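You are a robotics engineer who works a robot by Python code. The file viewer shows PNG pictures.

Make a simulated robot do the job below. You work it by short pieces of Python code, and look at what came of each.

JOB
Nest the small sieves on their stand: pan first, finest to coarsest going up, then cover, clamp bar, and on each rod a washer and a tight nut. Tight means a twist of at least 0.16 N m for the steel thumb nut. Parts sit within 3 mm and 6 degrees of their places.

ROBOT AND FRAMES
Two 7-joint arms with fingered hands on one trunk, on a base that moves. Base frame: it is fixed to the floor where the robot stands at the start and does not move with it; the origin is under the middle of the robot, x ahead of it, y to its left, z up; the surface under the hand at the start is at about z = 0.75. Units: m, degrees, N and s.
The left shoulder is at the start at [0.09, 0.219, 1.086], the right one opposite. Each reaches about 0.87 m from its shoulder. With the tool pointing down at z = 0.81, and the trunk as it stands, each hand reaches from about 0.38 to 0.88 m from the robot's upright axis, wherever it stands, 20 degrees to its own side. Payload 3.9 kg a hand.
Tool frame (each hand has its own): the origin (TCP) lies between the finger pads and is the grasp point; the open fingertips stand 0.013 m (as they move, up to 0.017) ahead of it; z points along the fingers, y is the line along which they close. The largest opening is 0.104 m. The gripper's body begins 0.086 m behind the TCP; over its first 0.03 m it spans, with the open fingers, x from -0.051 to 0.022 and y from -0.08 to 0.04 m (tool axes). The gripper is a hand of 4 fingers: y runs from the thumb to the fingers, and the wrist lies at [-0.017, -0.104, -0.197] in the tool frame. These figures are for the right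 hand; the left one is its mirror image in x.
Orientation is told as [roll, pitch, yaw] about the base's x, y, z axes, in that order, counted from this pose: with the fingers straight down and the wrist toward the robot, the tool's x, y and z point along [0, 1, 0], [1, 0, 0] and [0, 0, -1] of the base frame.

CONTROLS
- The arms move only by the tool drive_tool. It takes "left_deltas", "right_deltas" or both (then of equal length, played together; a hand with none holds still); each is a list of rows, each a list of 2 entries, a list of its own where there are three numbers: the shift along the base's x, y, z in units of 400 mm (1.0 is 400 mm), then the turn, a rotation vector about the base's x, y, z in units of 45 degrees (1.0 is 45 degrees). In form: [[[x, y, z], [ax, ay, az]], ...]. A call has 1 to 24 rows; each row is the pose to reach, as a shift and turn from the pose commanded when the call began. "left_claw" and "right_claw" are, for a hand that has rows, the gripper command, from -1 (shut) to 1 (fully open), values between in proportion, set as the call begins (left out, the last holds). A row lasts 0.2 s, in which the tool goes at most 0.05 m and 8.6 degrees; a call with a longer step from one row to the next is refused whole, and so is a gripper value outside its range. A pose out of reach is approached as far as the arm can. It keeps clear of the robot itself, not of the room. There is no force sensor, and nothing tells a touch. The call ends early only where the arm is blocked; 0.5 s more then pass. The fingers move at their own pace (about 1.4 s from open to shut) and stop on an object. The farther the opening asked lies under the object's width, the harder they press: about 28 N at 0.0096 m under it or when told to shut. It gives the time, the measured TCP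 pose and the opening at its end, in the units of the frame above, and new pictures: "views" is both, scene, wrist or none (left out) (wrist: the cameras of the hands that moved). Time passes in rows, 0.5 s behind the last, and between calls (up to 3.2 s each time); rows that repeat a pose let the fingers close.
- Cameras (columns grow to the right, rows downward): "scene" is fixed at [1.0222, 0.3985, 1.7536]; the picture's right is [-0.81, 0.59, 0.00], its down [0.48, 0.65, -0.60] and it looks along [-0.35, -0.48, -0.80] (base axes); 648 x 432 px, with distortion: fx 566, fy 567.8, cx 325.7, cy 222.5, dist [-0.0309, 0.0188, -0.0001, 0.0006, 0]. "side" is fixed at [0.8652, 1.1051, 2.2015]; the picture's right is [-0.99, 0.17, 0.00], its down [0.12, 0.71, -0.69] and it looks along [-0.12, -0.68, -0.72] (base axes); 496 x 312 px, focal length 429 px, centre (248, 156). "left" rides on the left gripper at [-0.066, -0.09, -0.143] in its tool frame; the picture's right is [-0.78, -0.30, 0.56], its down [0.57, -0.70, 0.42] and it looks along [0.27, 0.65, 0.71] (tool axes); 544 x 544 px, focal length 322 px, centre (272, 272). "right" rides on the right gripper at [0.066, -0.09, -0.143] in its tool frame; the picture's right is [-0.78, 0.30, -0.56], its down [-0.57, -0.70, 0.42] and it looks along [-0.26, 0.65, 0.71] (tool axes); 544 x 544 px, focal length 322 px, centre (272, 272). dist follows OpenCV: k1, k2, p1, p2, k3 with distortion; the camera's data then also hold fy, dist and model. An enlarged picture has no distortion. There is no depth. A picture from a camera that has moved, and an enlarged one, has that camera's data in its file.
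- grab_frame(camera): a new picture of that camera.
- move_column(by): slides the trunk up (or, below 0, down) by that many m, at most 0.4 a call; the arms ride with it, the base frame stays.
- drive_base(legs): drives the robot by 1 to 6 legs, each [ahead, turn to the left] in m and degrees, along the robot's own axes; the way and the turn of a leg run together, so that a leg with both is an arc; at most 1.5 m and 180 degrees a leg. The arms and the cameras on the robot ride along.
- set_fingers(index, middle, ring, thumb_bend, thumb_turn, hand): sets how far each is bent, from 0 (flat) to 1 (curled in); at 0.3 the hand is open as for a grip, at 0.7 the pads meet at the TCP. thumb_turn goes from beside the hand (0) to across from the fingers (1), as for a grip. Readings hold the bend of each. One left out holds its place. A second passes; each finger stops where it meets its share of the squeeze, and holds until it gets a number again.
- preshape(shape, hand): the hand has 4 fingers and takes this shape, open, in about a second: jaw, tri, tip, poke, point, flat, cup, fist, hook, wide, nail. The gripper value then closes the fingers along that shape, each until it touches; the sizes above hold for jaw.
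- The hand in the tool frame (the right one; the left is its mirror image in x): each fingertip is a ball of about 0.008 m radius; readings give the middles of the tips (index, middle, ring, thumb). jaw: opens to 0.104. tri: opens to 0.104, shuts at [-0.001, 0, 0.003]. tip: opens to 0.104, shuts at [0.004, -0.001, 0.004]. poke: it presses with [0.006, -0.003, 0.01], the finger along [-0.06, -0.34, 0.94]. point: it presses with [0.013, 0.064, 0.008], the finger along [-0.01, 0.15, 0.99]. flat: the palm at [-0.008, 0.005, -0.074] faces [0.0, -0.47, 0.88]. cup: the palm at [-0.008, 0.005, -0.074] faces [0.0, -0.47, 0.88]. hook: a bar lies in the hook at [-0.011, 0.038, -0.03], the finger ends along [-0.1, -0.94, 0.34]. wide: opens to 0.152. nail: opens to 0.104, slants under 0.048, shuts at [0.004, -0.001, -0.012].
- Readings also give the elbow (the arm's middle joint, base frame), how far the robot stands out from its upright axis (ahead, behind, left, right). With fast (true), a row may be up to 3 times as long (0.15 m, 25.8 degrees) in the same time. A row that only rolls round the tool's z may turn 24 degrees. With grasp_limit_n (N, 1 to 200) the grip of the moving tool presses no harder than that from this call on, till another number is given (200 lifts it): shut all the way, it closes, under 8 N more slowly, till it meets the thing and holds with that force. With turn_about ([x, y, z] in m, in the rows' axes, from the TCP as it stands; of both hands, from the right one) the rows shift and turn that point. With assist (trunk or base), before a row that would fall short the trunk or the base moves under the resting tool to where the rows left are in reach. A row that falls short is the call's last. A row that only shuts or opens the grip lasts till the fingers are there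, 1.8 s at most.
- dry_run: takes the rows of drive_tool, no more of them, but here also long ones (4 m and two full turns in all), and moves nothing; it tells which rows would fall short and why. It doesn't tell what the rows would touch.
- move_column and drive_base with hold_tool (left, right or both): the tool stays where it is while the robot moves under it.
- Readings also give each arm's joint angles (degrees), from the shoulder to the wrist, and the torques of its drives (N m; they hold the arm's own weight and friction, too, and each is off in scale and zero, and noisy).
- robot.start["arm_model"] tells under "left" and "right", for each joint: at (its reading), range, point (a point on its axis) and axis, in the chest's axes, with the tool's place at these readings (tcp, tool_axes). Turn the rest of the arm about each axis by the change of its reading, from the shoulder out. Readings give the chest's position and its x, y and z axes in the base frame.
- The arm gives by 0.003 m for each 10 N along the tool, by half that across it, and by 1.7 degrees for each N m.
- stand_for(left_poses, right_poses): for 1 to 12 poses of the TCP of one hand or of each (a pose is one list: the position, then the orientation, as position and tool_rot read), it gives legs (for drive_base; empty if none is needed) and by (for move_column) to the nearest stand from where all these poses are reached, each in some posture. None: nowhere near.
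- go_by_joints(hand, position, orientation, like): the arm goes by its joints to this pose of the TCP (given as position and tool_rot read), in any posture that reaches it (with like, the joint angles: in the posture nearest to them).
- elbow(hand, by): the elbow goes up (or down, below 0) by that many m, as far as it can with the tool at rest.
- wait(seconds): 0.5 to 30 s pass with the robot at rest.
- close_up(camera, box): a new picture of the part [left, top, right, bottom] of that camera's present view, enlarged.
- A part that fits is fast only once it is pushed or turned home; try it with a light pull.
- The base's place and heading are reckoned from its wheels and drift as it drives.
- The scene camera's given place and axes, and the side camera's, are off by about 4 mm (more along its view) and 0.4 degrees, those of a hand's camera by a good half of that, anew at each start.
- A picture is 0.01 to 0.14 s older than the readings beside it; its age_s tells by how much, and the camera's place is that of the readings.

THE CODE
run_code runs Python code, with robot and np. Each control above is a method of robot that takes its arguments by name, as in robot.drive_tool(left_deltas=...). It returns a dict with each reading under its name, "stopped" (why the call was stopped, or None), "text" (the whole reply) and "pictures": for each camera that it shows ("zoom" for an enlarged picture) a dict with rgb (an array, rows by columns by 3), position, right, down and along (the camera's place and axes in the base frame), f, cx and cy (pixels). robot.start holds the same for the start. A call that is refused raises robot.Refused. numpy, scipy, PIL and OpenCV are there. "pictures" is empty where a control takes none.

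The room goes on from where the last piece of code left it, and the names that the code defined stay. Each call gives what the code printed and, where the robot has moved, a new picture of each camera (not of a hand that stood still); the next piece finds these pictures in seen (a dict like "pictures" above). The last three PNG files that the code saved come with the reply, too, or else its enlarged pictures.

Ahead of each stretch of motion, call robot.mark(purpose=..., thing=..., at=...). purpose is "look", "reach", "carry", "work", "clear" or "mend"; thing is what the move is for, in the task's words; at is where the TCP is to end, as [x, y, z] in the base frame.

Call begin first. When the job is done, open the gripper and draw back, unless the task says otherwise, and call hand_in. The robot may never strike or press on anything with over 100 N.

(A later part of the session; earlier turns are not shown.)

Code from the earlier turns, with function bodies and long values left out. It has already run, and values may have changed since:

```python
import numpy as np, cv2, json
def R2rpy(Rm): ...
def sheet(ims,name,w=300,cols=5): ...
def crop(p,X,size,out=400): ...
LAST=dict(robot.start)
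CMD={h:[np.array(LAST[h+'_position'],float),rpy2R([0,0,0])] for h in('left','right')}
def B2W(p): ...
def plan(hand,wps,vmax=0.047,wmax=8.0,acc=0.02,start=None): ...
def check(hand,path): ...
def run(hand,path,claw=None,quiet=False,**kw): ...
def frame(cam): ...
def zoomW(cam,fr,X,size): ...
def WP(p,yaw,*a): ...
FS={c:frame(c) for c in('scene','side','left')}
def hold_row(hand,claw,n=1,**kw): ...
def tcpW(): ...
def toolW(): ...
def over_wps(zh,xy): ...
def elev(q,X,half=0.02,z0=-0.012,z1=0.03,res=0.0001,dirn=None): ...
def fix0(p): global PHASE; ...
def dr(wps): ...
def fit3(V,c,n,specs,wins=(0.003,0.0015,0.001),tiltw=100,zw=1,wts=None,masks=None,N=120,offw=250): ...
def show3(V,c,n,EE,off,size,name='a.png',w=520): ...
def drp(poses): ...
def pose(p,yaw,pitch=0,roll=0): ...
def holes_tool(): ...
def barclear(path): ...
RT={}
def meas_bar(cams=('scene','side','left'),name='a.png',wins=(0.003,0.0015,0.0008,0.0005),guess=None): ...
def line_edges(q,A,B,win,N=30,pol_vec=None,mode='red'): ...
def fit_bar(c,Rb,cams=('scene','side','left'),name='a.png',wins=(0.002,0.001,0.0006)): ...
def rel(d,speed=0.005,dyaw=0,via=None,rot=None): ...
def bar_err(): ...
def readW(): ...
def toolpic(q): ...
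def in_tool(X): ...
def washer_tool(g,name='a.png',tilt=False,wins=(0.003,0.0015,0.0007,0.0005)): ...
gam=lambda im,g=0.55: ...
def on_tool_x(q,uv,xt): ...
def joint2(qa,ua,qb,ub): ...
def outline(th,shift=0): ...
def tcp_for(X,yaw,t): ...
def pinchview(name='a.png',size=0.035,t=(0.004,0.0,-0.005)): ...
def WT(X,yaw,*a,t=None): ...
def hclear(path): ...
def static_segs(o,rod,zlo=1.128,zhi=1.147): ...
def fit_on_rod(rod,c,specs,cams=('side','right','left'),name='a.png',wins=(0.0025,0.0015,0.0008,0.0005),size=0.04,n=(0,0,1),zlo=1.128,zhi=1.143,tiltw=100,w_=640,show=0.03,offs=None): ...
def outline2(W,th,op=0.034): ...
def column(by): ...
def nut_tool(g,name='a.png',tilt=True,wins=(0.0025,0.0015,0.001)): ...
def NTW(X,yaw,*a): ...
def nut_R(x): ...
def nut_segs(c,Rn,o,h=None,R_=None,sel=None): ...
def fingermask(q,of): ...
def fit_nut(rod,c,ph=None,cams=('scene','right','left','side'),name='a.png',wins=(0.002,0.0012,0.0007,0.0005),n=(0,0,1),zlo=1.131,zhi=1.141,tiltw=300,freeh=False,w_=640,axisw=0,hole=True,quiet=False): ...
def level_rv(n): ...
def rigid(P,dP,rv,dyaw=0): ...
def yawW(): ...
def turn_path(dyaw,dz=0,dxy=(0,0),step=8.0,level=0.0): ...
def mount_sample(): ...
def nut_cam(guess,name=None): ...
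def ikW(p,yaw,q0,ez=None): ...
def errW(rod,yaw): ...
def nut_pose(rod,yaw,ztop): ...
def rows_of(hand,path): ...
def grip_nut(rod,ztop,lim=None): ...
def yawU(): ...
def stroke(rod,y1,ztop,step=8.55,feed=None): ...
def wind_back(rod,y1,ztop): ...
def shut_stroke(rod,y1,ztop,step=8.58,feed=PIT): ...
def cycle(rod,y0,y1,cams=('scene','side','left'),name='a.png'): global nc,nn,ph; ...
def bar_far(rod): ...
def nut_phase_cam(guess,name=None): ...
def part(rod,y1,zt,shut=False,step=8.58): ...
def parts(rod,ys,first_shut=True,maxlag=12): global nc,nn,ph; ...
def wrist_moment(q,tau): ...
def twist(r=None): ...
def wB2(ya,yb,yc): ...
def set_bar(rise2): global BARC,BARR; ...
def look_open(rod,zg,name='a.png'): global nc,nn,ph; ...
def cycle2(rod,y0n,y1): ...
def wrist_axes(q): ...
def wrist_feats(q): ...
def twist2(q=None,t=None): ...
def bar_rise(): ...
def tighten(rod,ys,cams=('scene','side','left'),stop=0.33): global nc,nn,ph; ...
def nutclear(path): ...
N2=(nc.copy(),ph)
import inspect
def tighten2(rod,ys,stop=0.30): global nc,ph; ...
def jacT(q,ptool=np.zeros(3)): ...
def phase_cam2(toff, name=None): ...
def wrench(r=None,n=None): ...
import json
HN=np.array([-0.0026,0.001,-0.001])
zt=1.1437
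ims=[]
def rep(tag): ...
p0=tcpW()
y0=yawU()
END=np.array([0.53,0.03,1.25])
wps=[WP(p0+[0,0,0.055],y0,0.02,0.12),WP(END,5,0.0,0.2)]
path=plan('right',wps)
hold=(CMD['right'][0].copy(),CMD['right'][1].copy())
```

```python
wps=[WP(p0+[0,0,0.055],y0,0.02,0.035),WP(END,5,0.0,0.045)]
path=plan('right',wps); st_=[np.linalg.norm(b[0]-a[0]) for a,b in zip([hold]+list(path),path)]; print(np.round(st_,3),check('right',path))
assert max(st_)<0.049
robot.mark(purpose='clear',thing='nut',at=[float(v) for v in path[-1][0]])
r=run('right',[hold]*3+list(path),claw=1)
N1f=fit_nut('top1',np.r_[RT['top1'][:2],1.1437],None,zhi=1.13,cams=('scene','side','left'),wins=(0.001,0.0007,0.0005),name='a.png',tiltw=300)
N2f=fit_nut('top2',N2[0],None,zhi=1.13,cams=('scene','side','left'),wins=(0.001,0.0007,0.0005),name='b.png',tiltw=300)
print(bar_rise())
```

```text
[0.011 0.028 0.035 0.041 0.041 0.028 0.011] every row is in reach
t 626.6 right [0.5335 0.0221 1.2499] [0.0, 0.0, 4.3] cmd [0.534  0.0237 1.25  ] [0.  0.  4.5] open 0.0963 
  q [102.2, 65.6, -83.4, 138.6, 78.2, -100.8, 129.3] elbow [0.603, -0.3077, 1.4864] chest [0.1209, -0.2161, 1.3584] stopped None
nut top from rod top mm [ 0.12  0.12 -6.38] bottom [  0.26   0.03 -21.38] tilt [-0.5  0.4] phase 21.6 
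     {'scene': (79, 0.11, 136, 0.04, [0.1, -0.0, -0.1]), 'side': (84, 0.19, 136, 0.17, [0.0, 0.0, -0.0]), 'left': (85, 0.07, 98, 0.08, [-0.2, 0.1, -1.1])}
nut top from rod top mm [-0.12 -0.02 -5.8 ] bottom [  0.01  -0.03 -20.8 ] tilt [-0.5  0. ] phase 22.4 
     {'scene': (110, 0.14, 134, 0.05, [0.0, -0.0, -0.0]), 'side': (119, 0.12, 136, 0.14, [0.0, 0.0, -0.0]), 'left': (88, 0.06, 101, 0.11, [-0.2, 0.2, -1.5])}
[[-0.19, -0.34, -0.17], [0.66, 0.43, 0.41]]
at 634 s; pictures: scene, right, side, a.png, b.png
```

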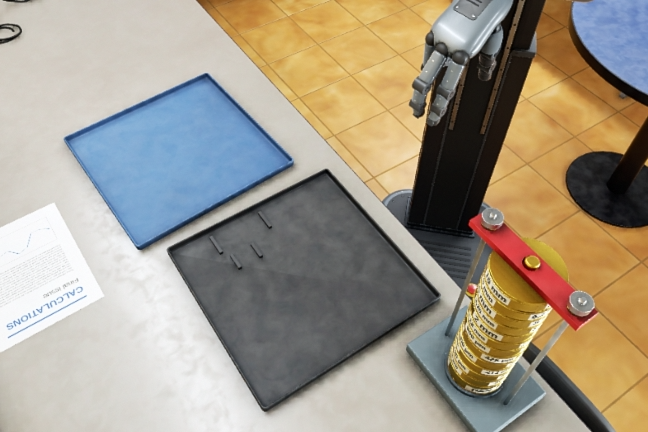

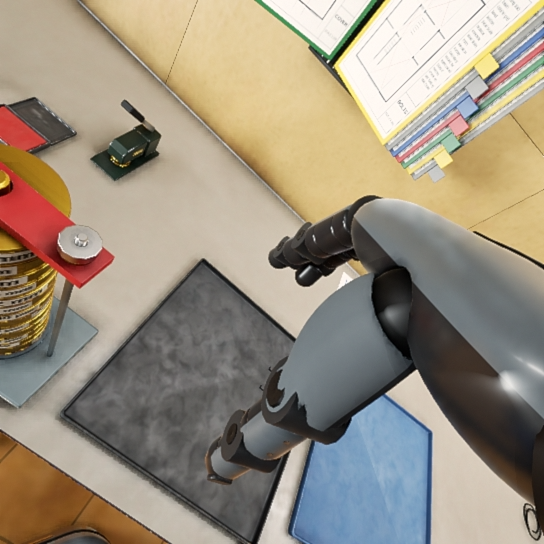

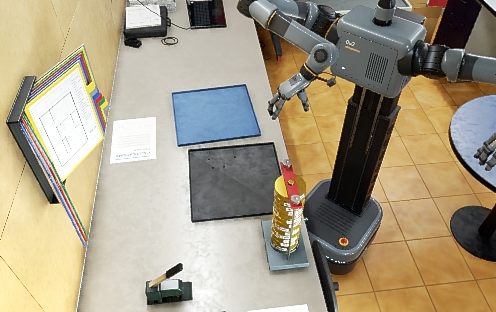

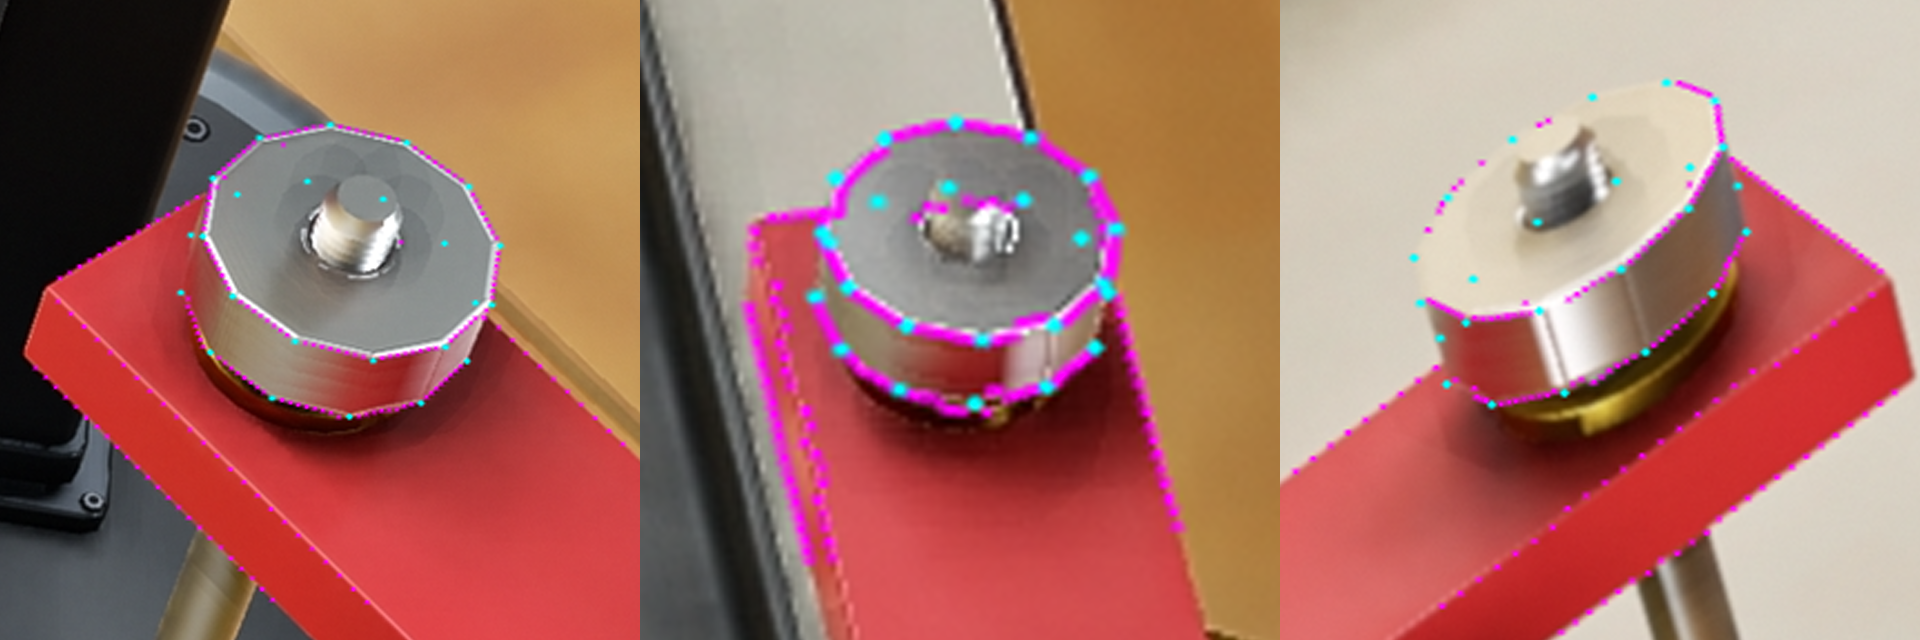

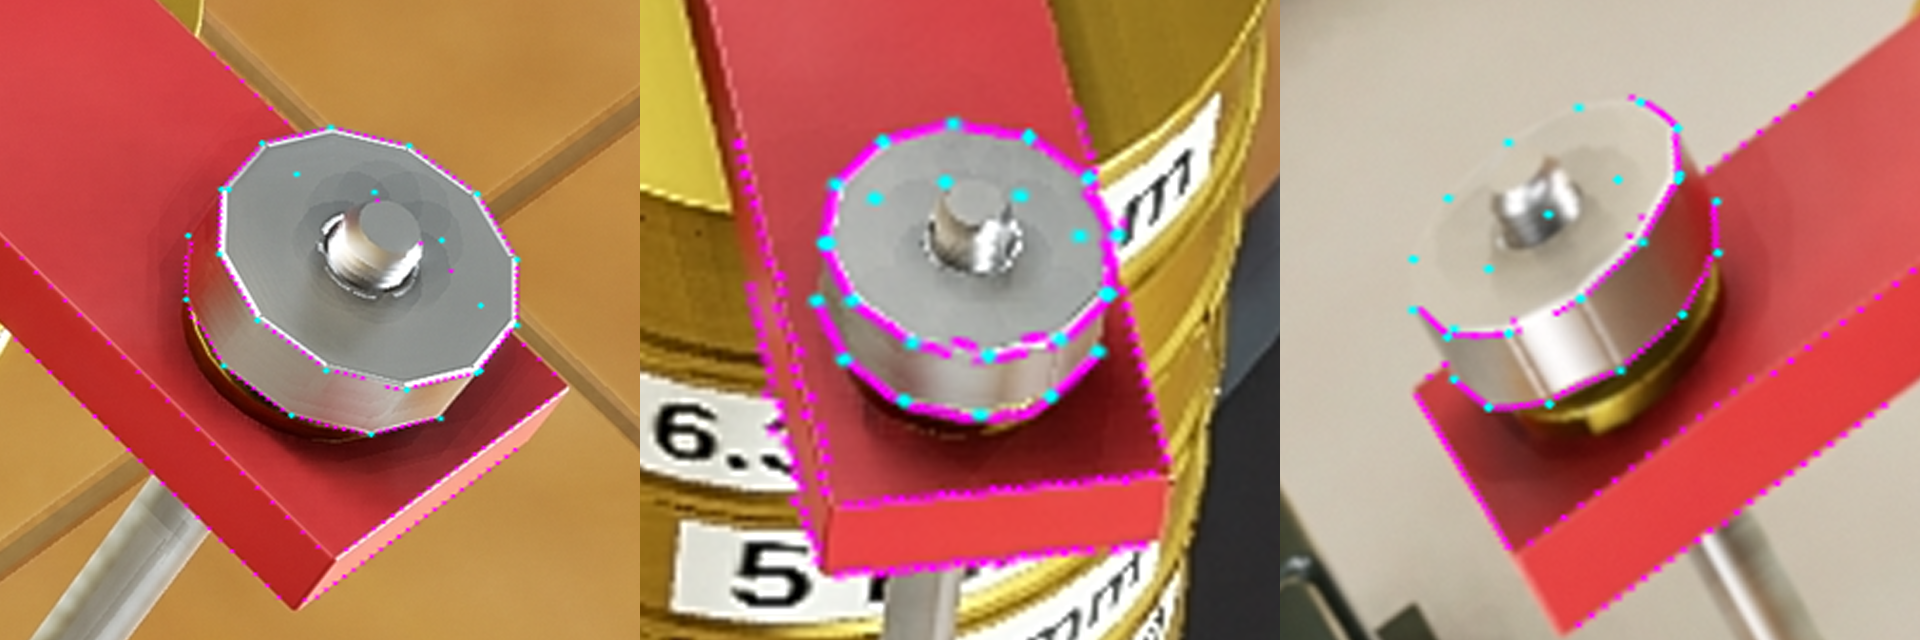

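```python
import os,glob
Z=[]
for f in glob.glob('pics/*_zoom.json'):
    n=int(os.path.basename(f).split('_')[0])
    if n>1780: Z.append((n,json.load(open(f))))
Z.sort(key=lambda z:z[0]); print(Z[-1])
sel=[]
for n,j in Z:
    if np.linalg.norm(np.array(j['position'])-[1.0222,0.3985,1.7536])>0.01: continue
    d=N2[0]-np.array(j['position']); z=d@np.array(j['along']); u=j['cx']+j['f']*(d@np.array(j['right']))/z; v=j['cy']+j['f']*(d@np.array(j['down']))/z
    if 100<u<550 and 60<v<380 and j['f']>2000: sel.append((n,j,u,v)); print(n,round(j['f']),round(u),round(v),{k:j[k] for k in j if k in('clock','taken','time','age_s')})
```

```text
(2002, {'position': [1.0221, 0.3985, 1.7536], 'right': [-0.8051, 0.5932, 0.0], 'down': [0.4754, 0.6453, -0.598], 'along': [-0.3547, -0.4814, -0.8015], 'f': 3347.4, 'cx': -1134.6, 'cy': -259.6, 'age_s': 0.102})
1787 3198 354 189 {'age_s': 0.097}
1797 3198 354 189 {'age_s': 0.108}
1808 3198 354 189 {'age_s': 0.112}
1818 3226 357 189 {'age_s': 0.11}
1828 3198 359 186 {'age_s': 0.063}
1838 3198 359 184 {'age_s': 0.093}
1848 3198 359 184 {'age_s': 0.081}
1856 3347 394 215 {'age_s': 0.081}
1858 3198 359 184 {'age_s': 0.094}
1863 3198 359 184 {'age_s': 0.059}
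1870 3198 359 184 {'age_s': 0.09}
1877 3347 394 215 {'age_s': 0.09}
1882 3198 359 184 {'age_s': 0.072}
1904 3347 394 215 {'age_s': 0.099}
1936 3198 359 184 {'age_s': 0.073}
1941 3347 394 215 {'age_s': 0.073}
1953 3198 359 184 {'age_s': 0.089}
1962 3347 394 215 {'age_s': 0.089}
1997 3198 359 184 {'age_s': 0.074}
2002 3347 394 215 {'age_s': 0.102}
at 634 s; pictures: none, as the robot has not moved
```

```python
from PIL import Image
ims=[]
for n in (1848,1858,1863,1870,1882,1997):
    im=np.array(Image.open(f'pics/{n}_zoom.png').convert('RGB')); c=im[184-130:184+130,359-130:359+130]
    c=cv2.resize(c,(620,620),interpolation=cv2.INTER_CUBIC); cv2.putText(c,str(n),(10,30),0,1,(255,255,255),2); ims.append(c)
Image.fromarray(np.vstack([np.hstack(ims[:3]),np.hstack(ims[3:])])).save('a.png')
```

```text
at 634 s; pictures: a.png
```

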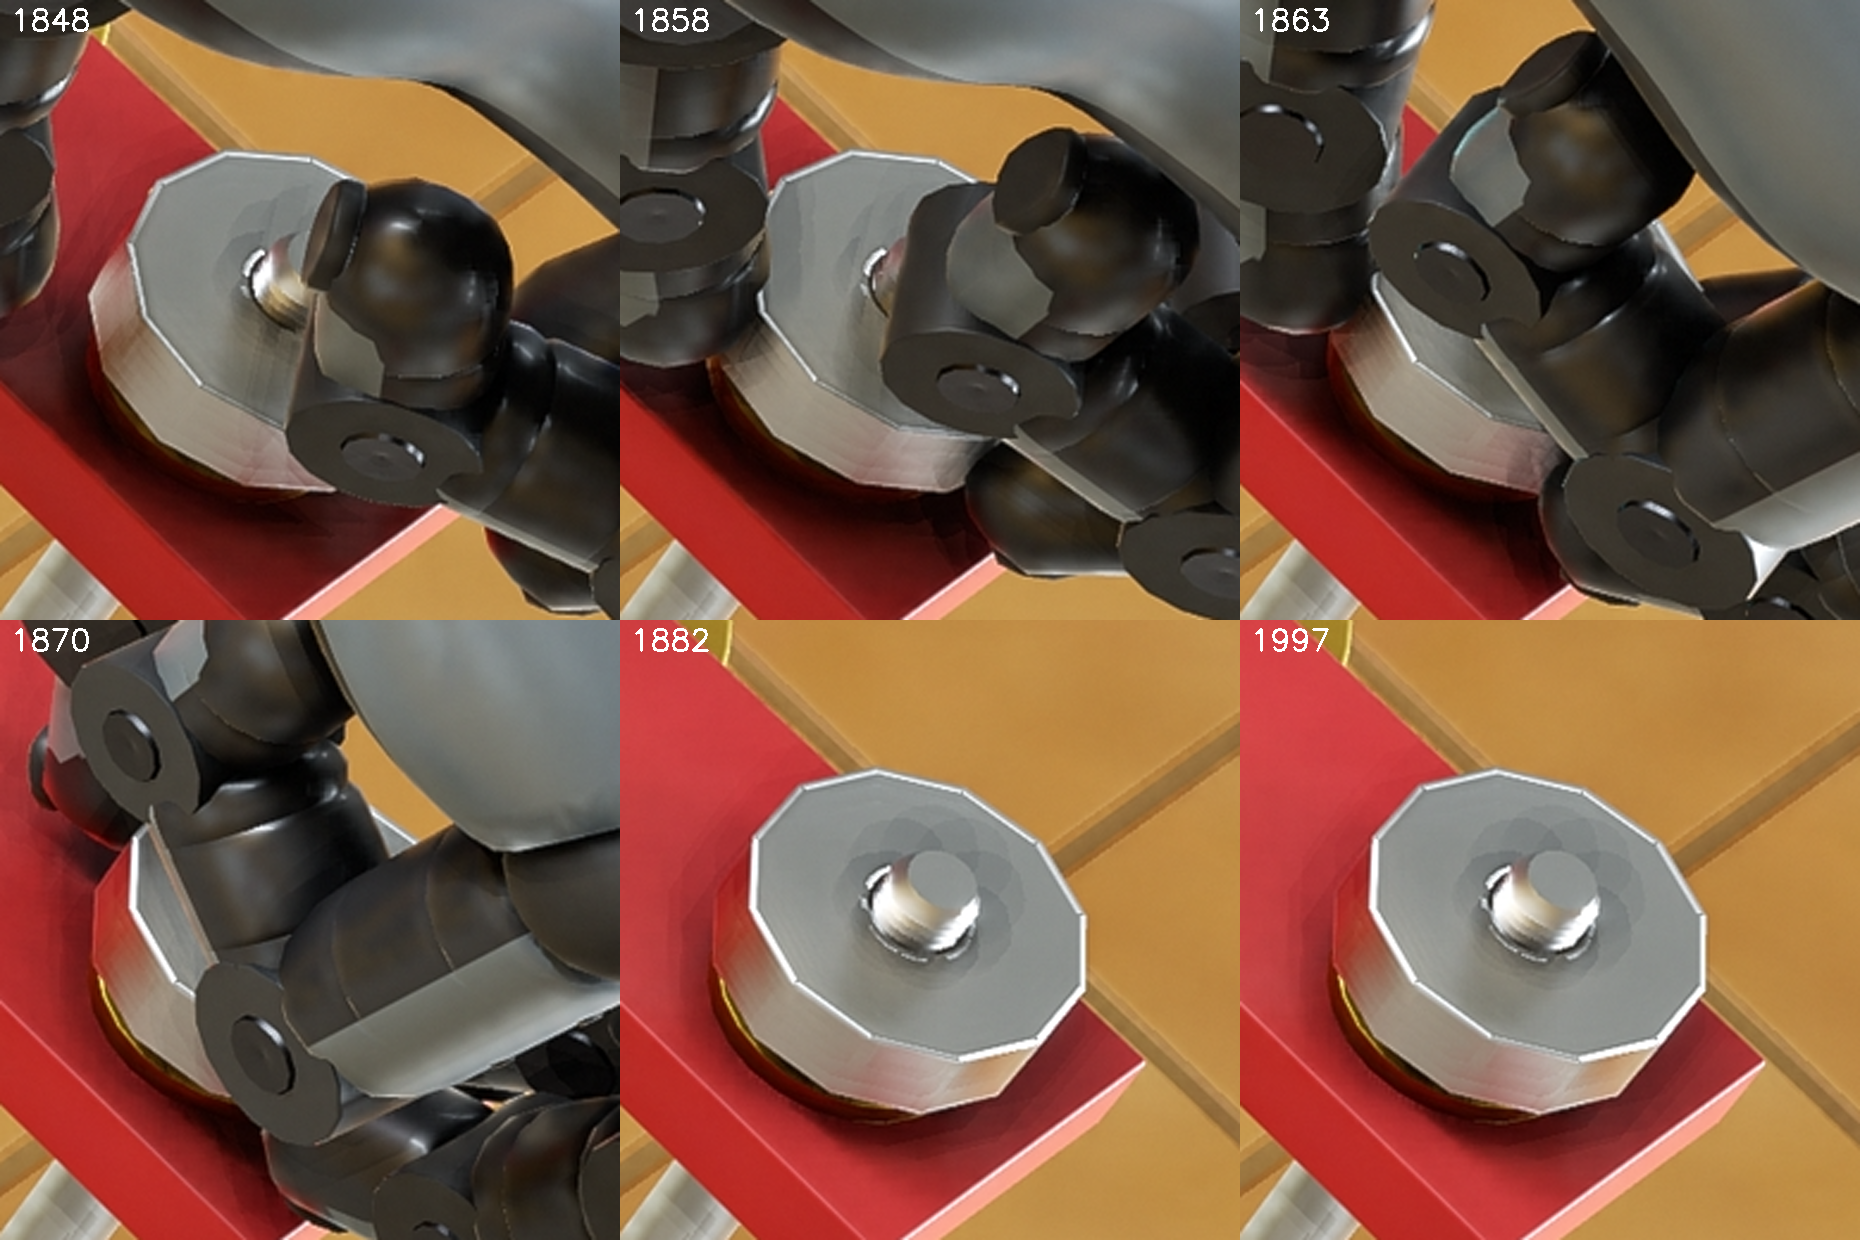

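```python
s0=robot.start['pictures']; now={c:robot.grab_frame(camera=c)['pictures'][c] for c in ('scene','side')}
rows=[]
for c in ('scene','side'):
    a=cv2.resize(np.array(s0[c]['rgb']),(900,int(900*s0[c]['rgb'].shape[0]/s0[c]['rgb'].shape[1]))); b=cv2.resize(np.array(now[c]['rgb']),(a.shape[1],a.shape[0])); rows.append(np.hstack([a,b]))
Image.fromarray(np.vstack(rows)).save('a.png')
def big(cam,X,size,w=900):
    q=zoomW(cam,frame(cam) if cam in('left','right') else FS[cam],np.array(X),size); return cv2.resize(crop(q,np.array(X),size,w),(w,w))
Image.fromarray(np.hstack([big('scene',[0.5675,0.2386,1.05],0.10),big('scene',[0.5675,0.2386,0.87],0.10)])).save('b.png')
Image.fromarray(np.hstack([big('left',[0.5675,0.2386,1.04],0.12),big('left',[0.5675,0.2386,0.86],0.12)])).save('c.png')
```

```text
at 641 s; pictures: a.png, b.png, c.png
```

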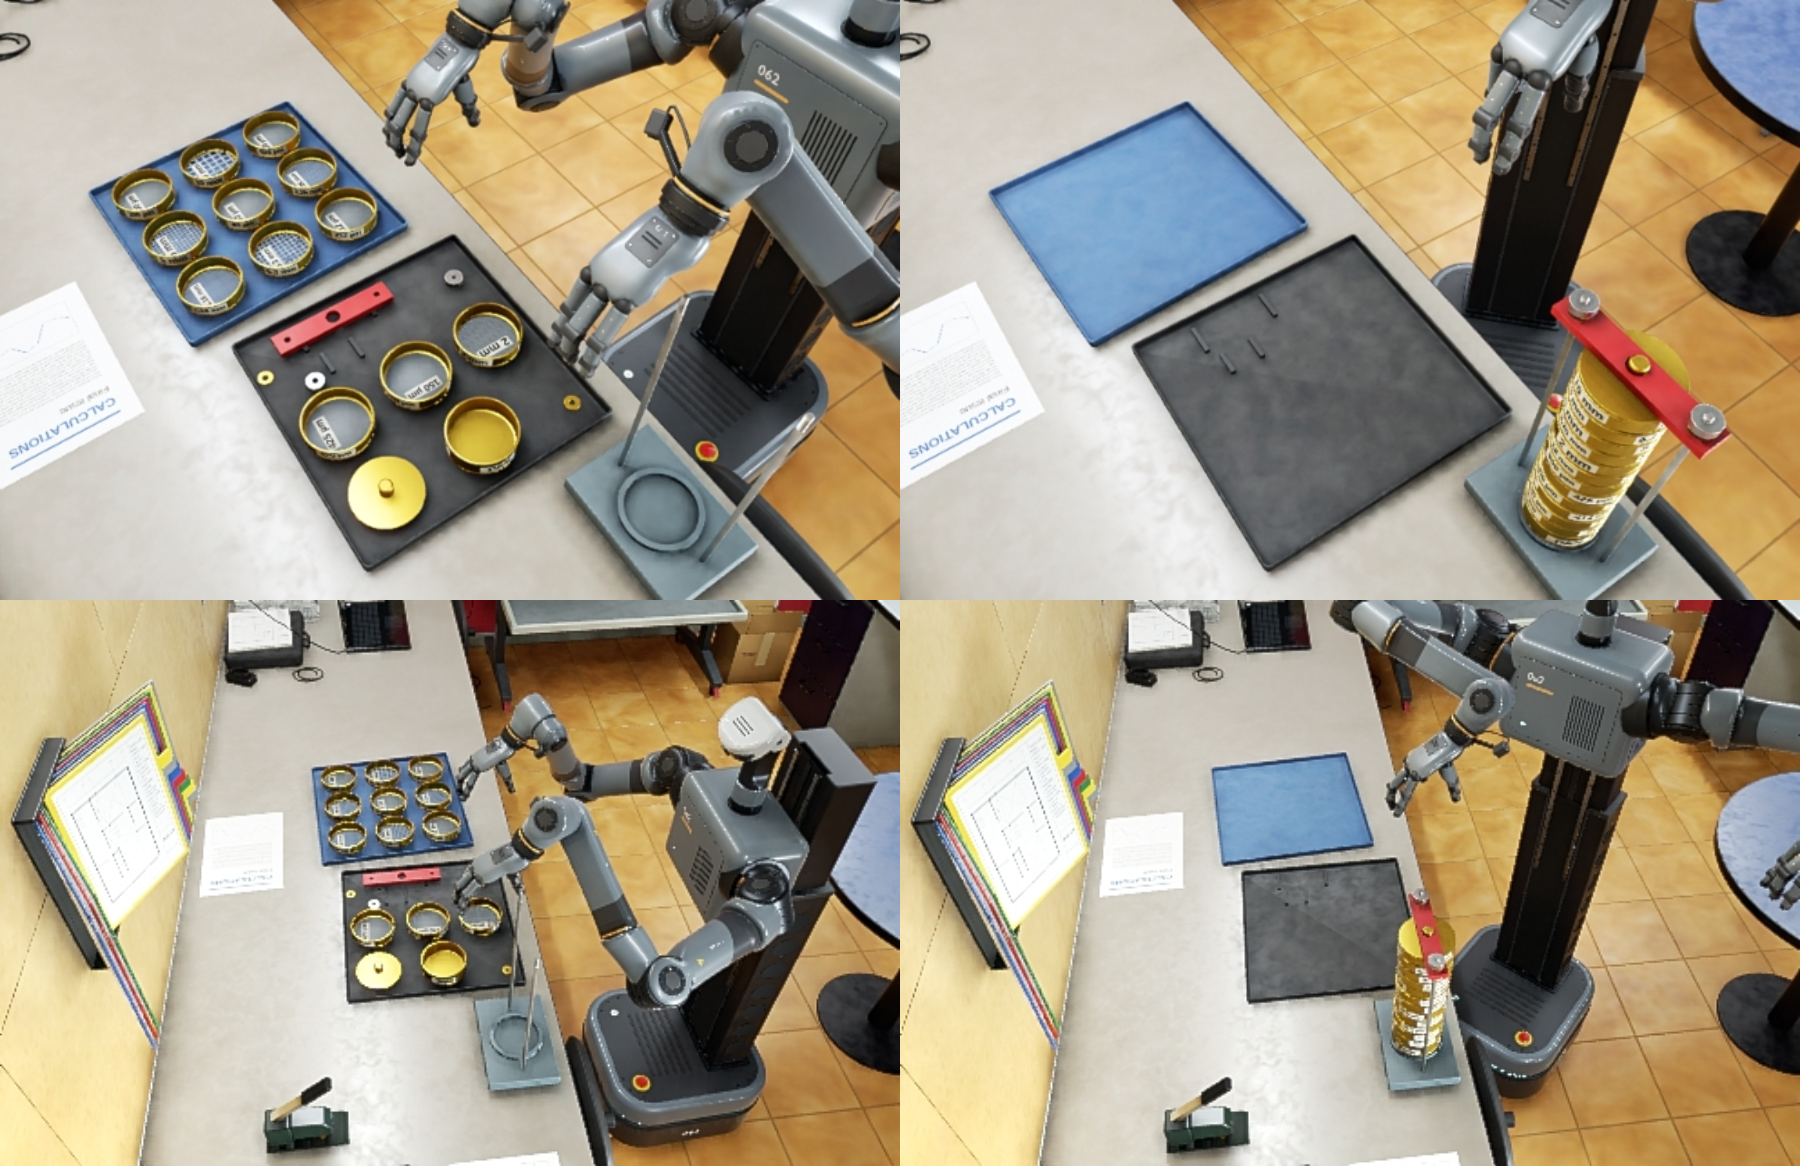

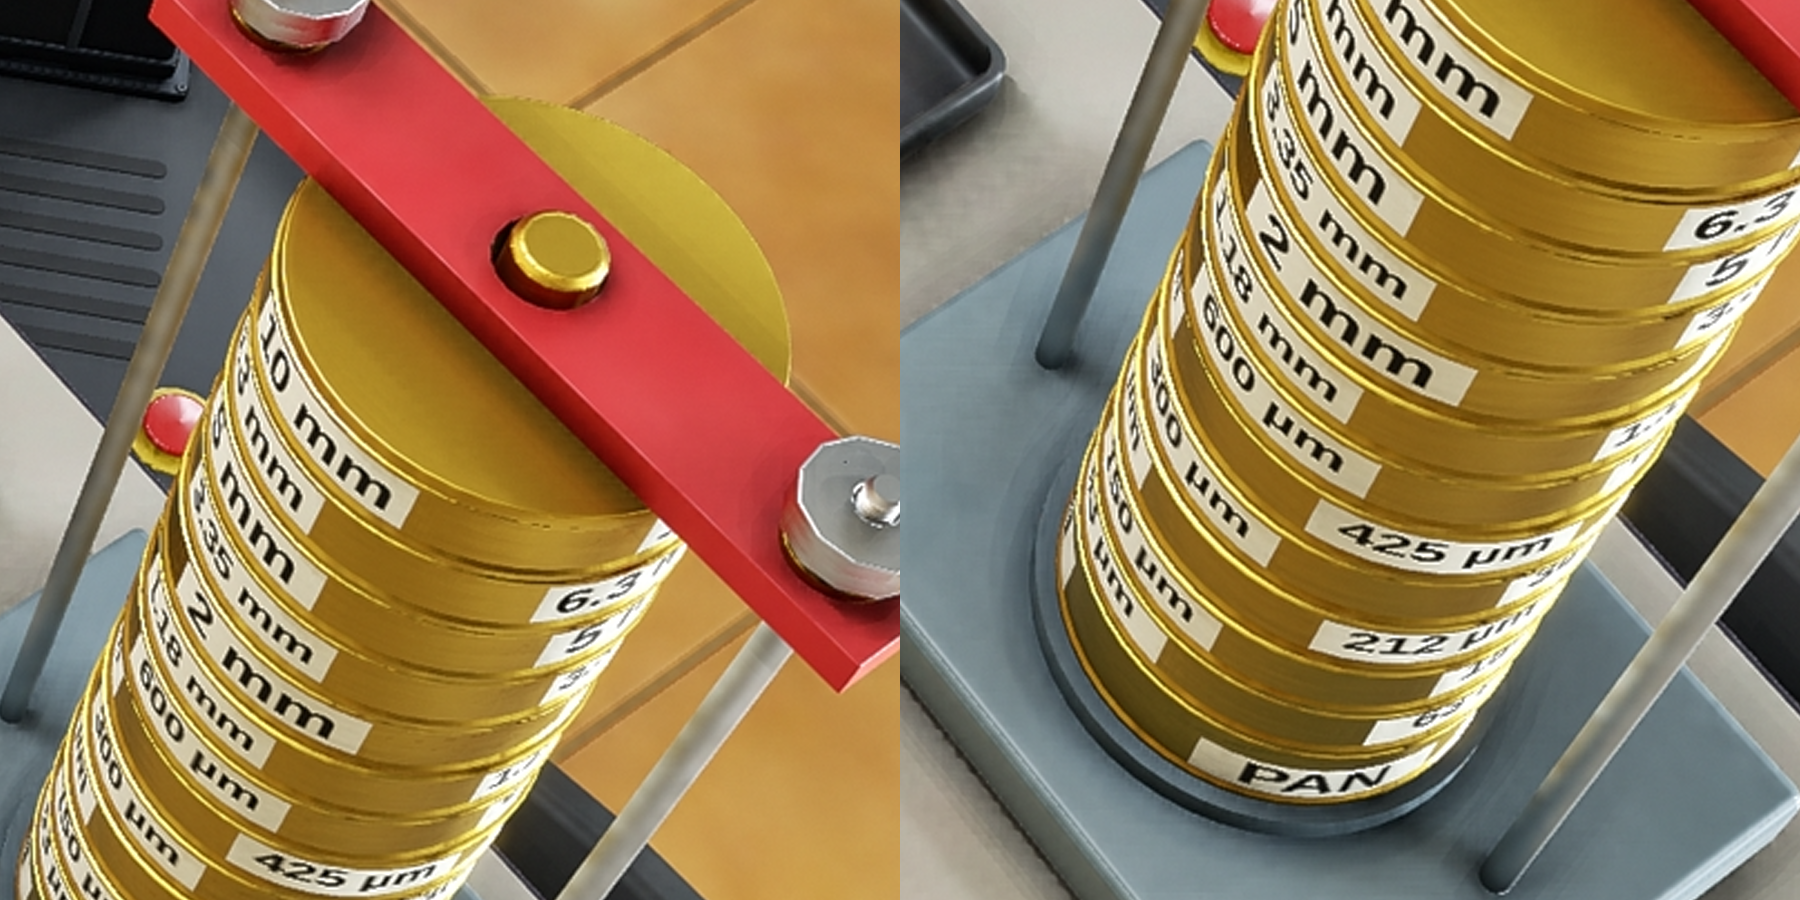

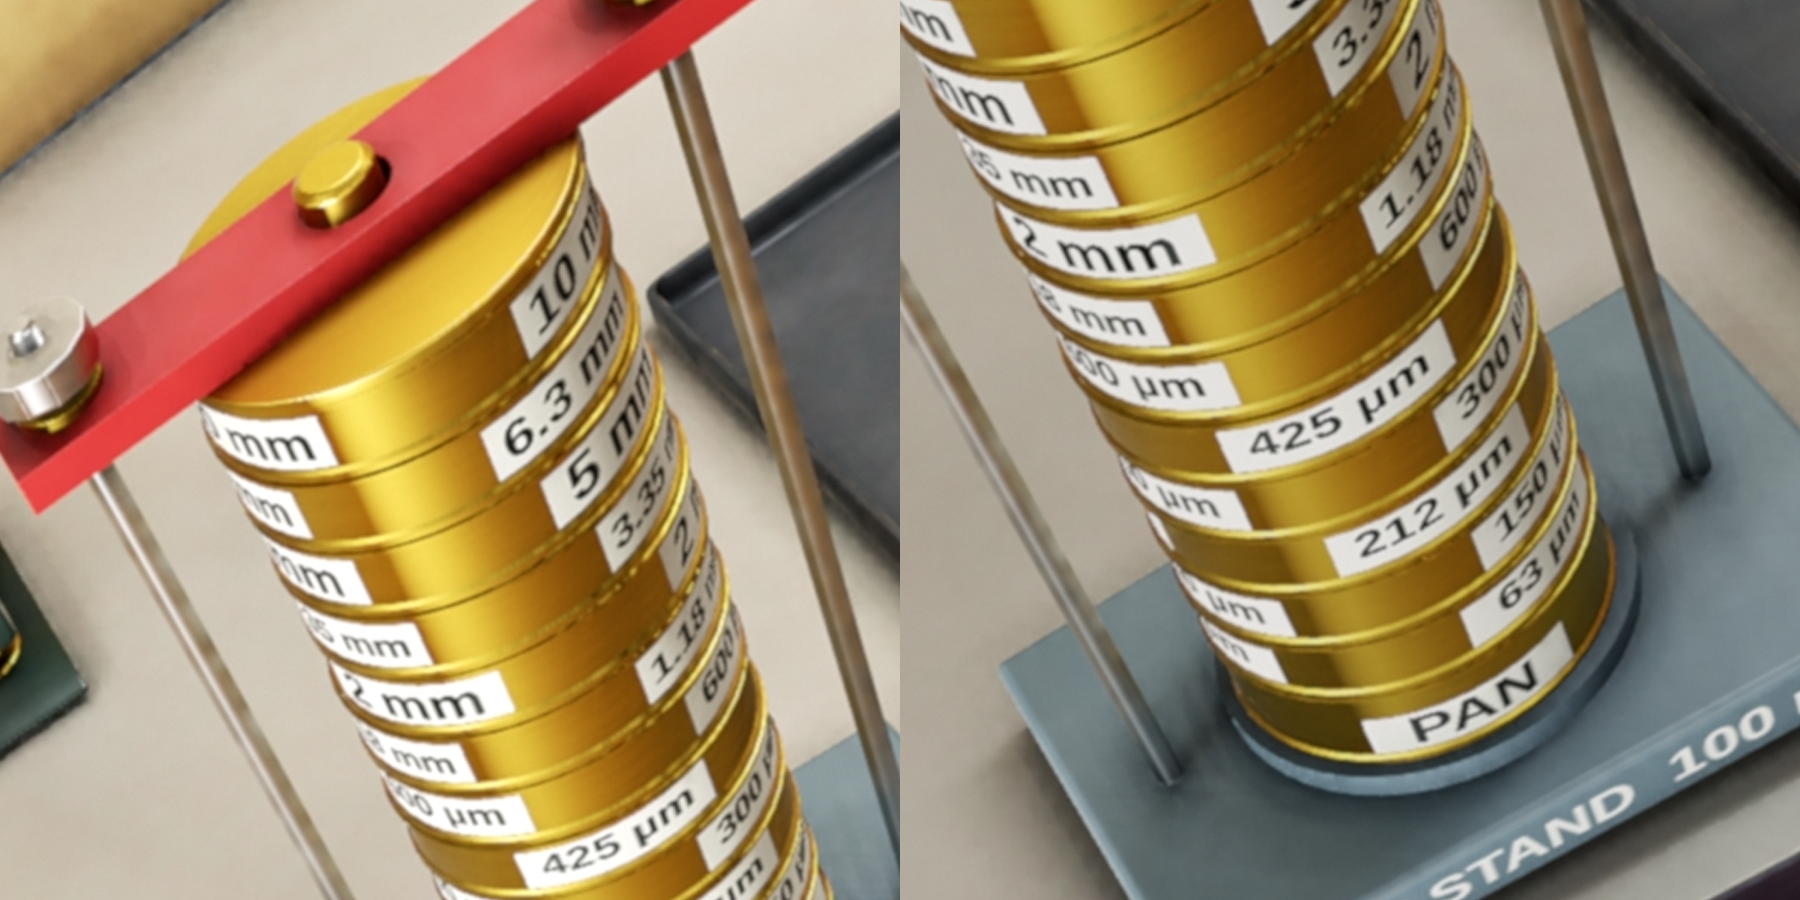

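Request:
hand_in()

```text
Handed in.
```

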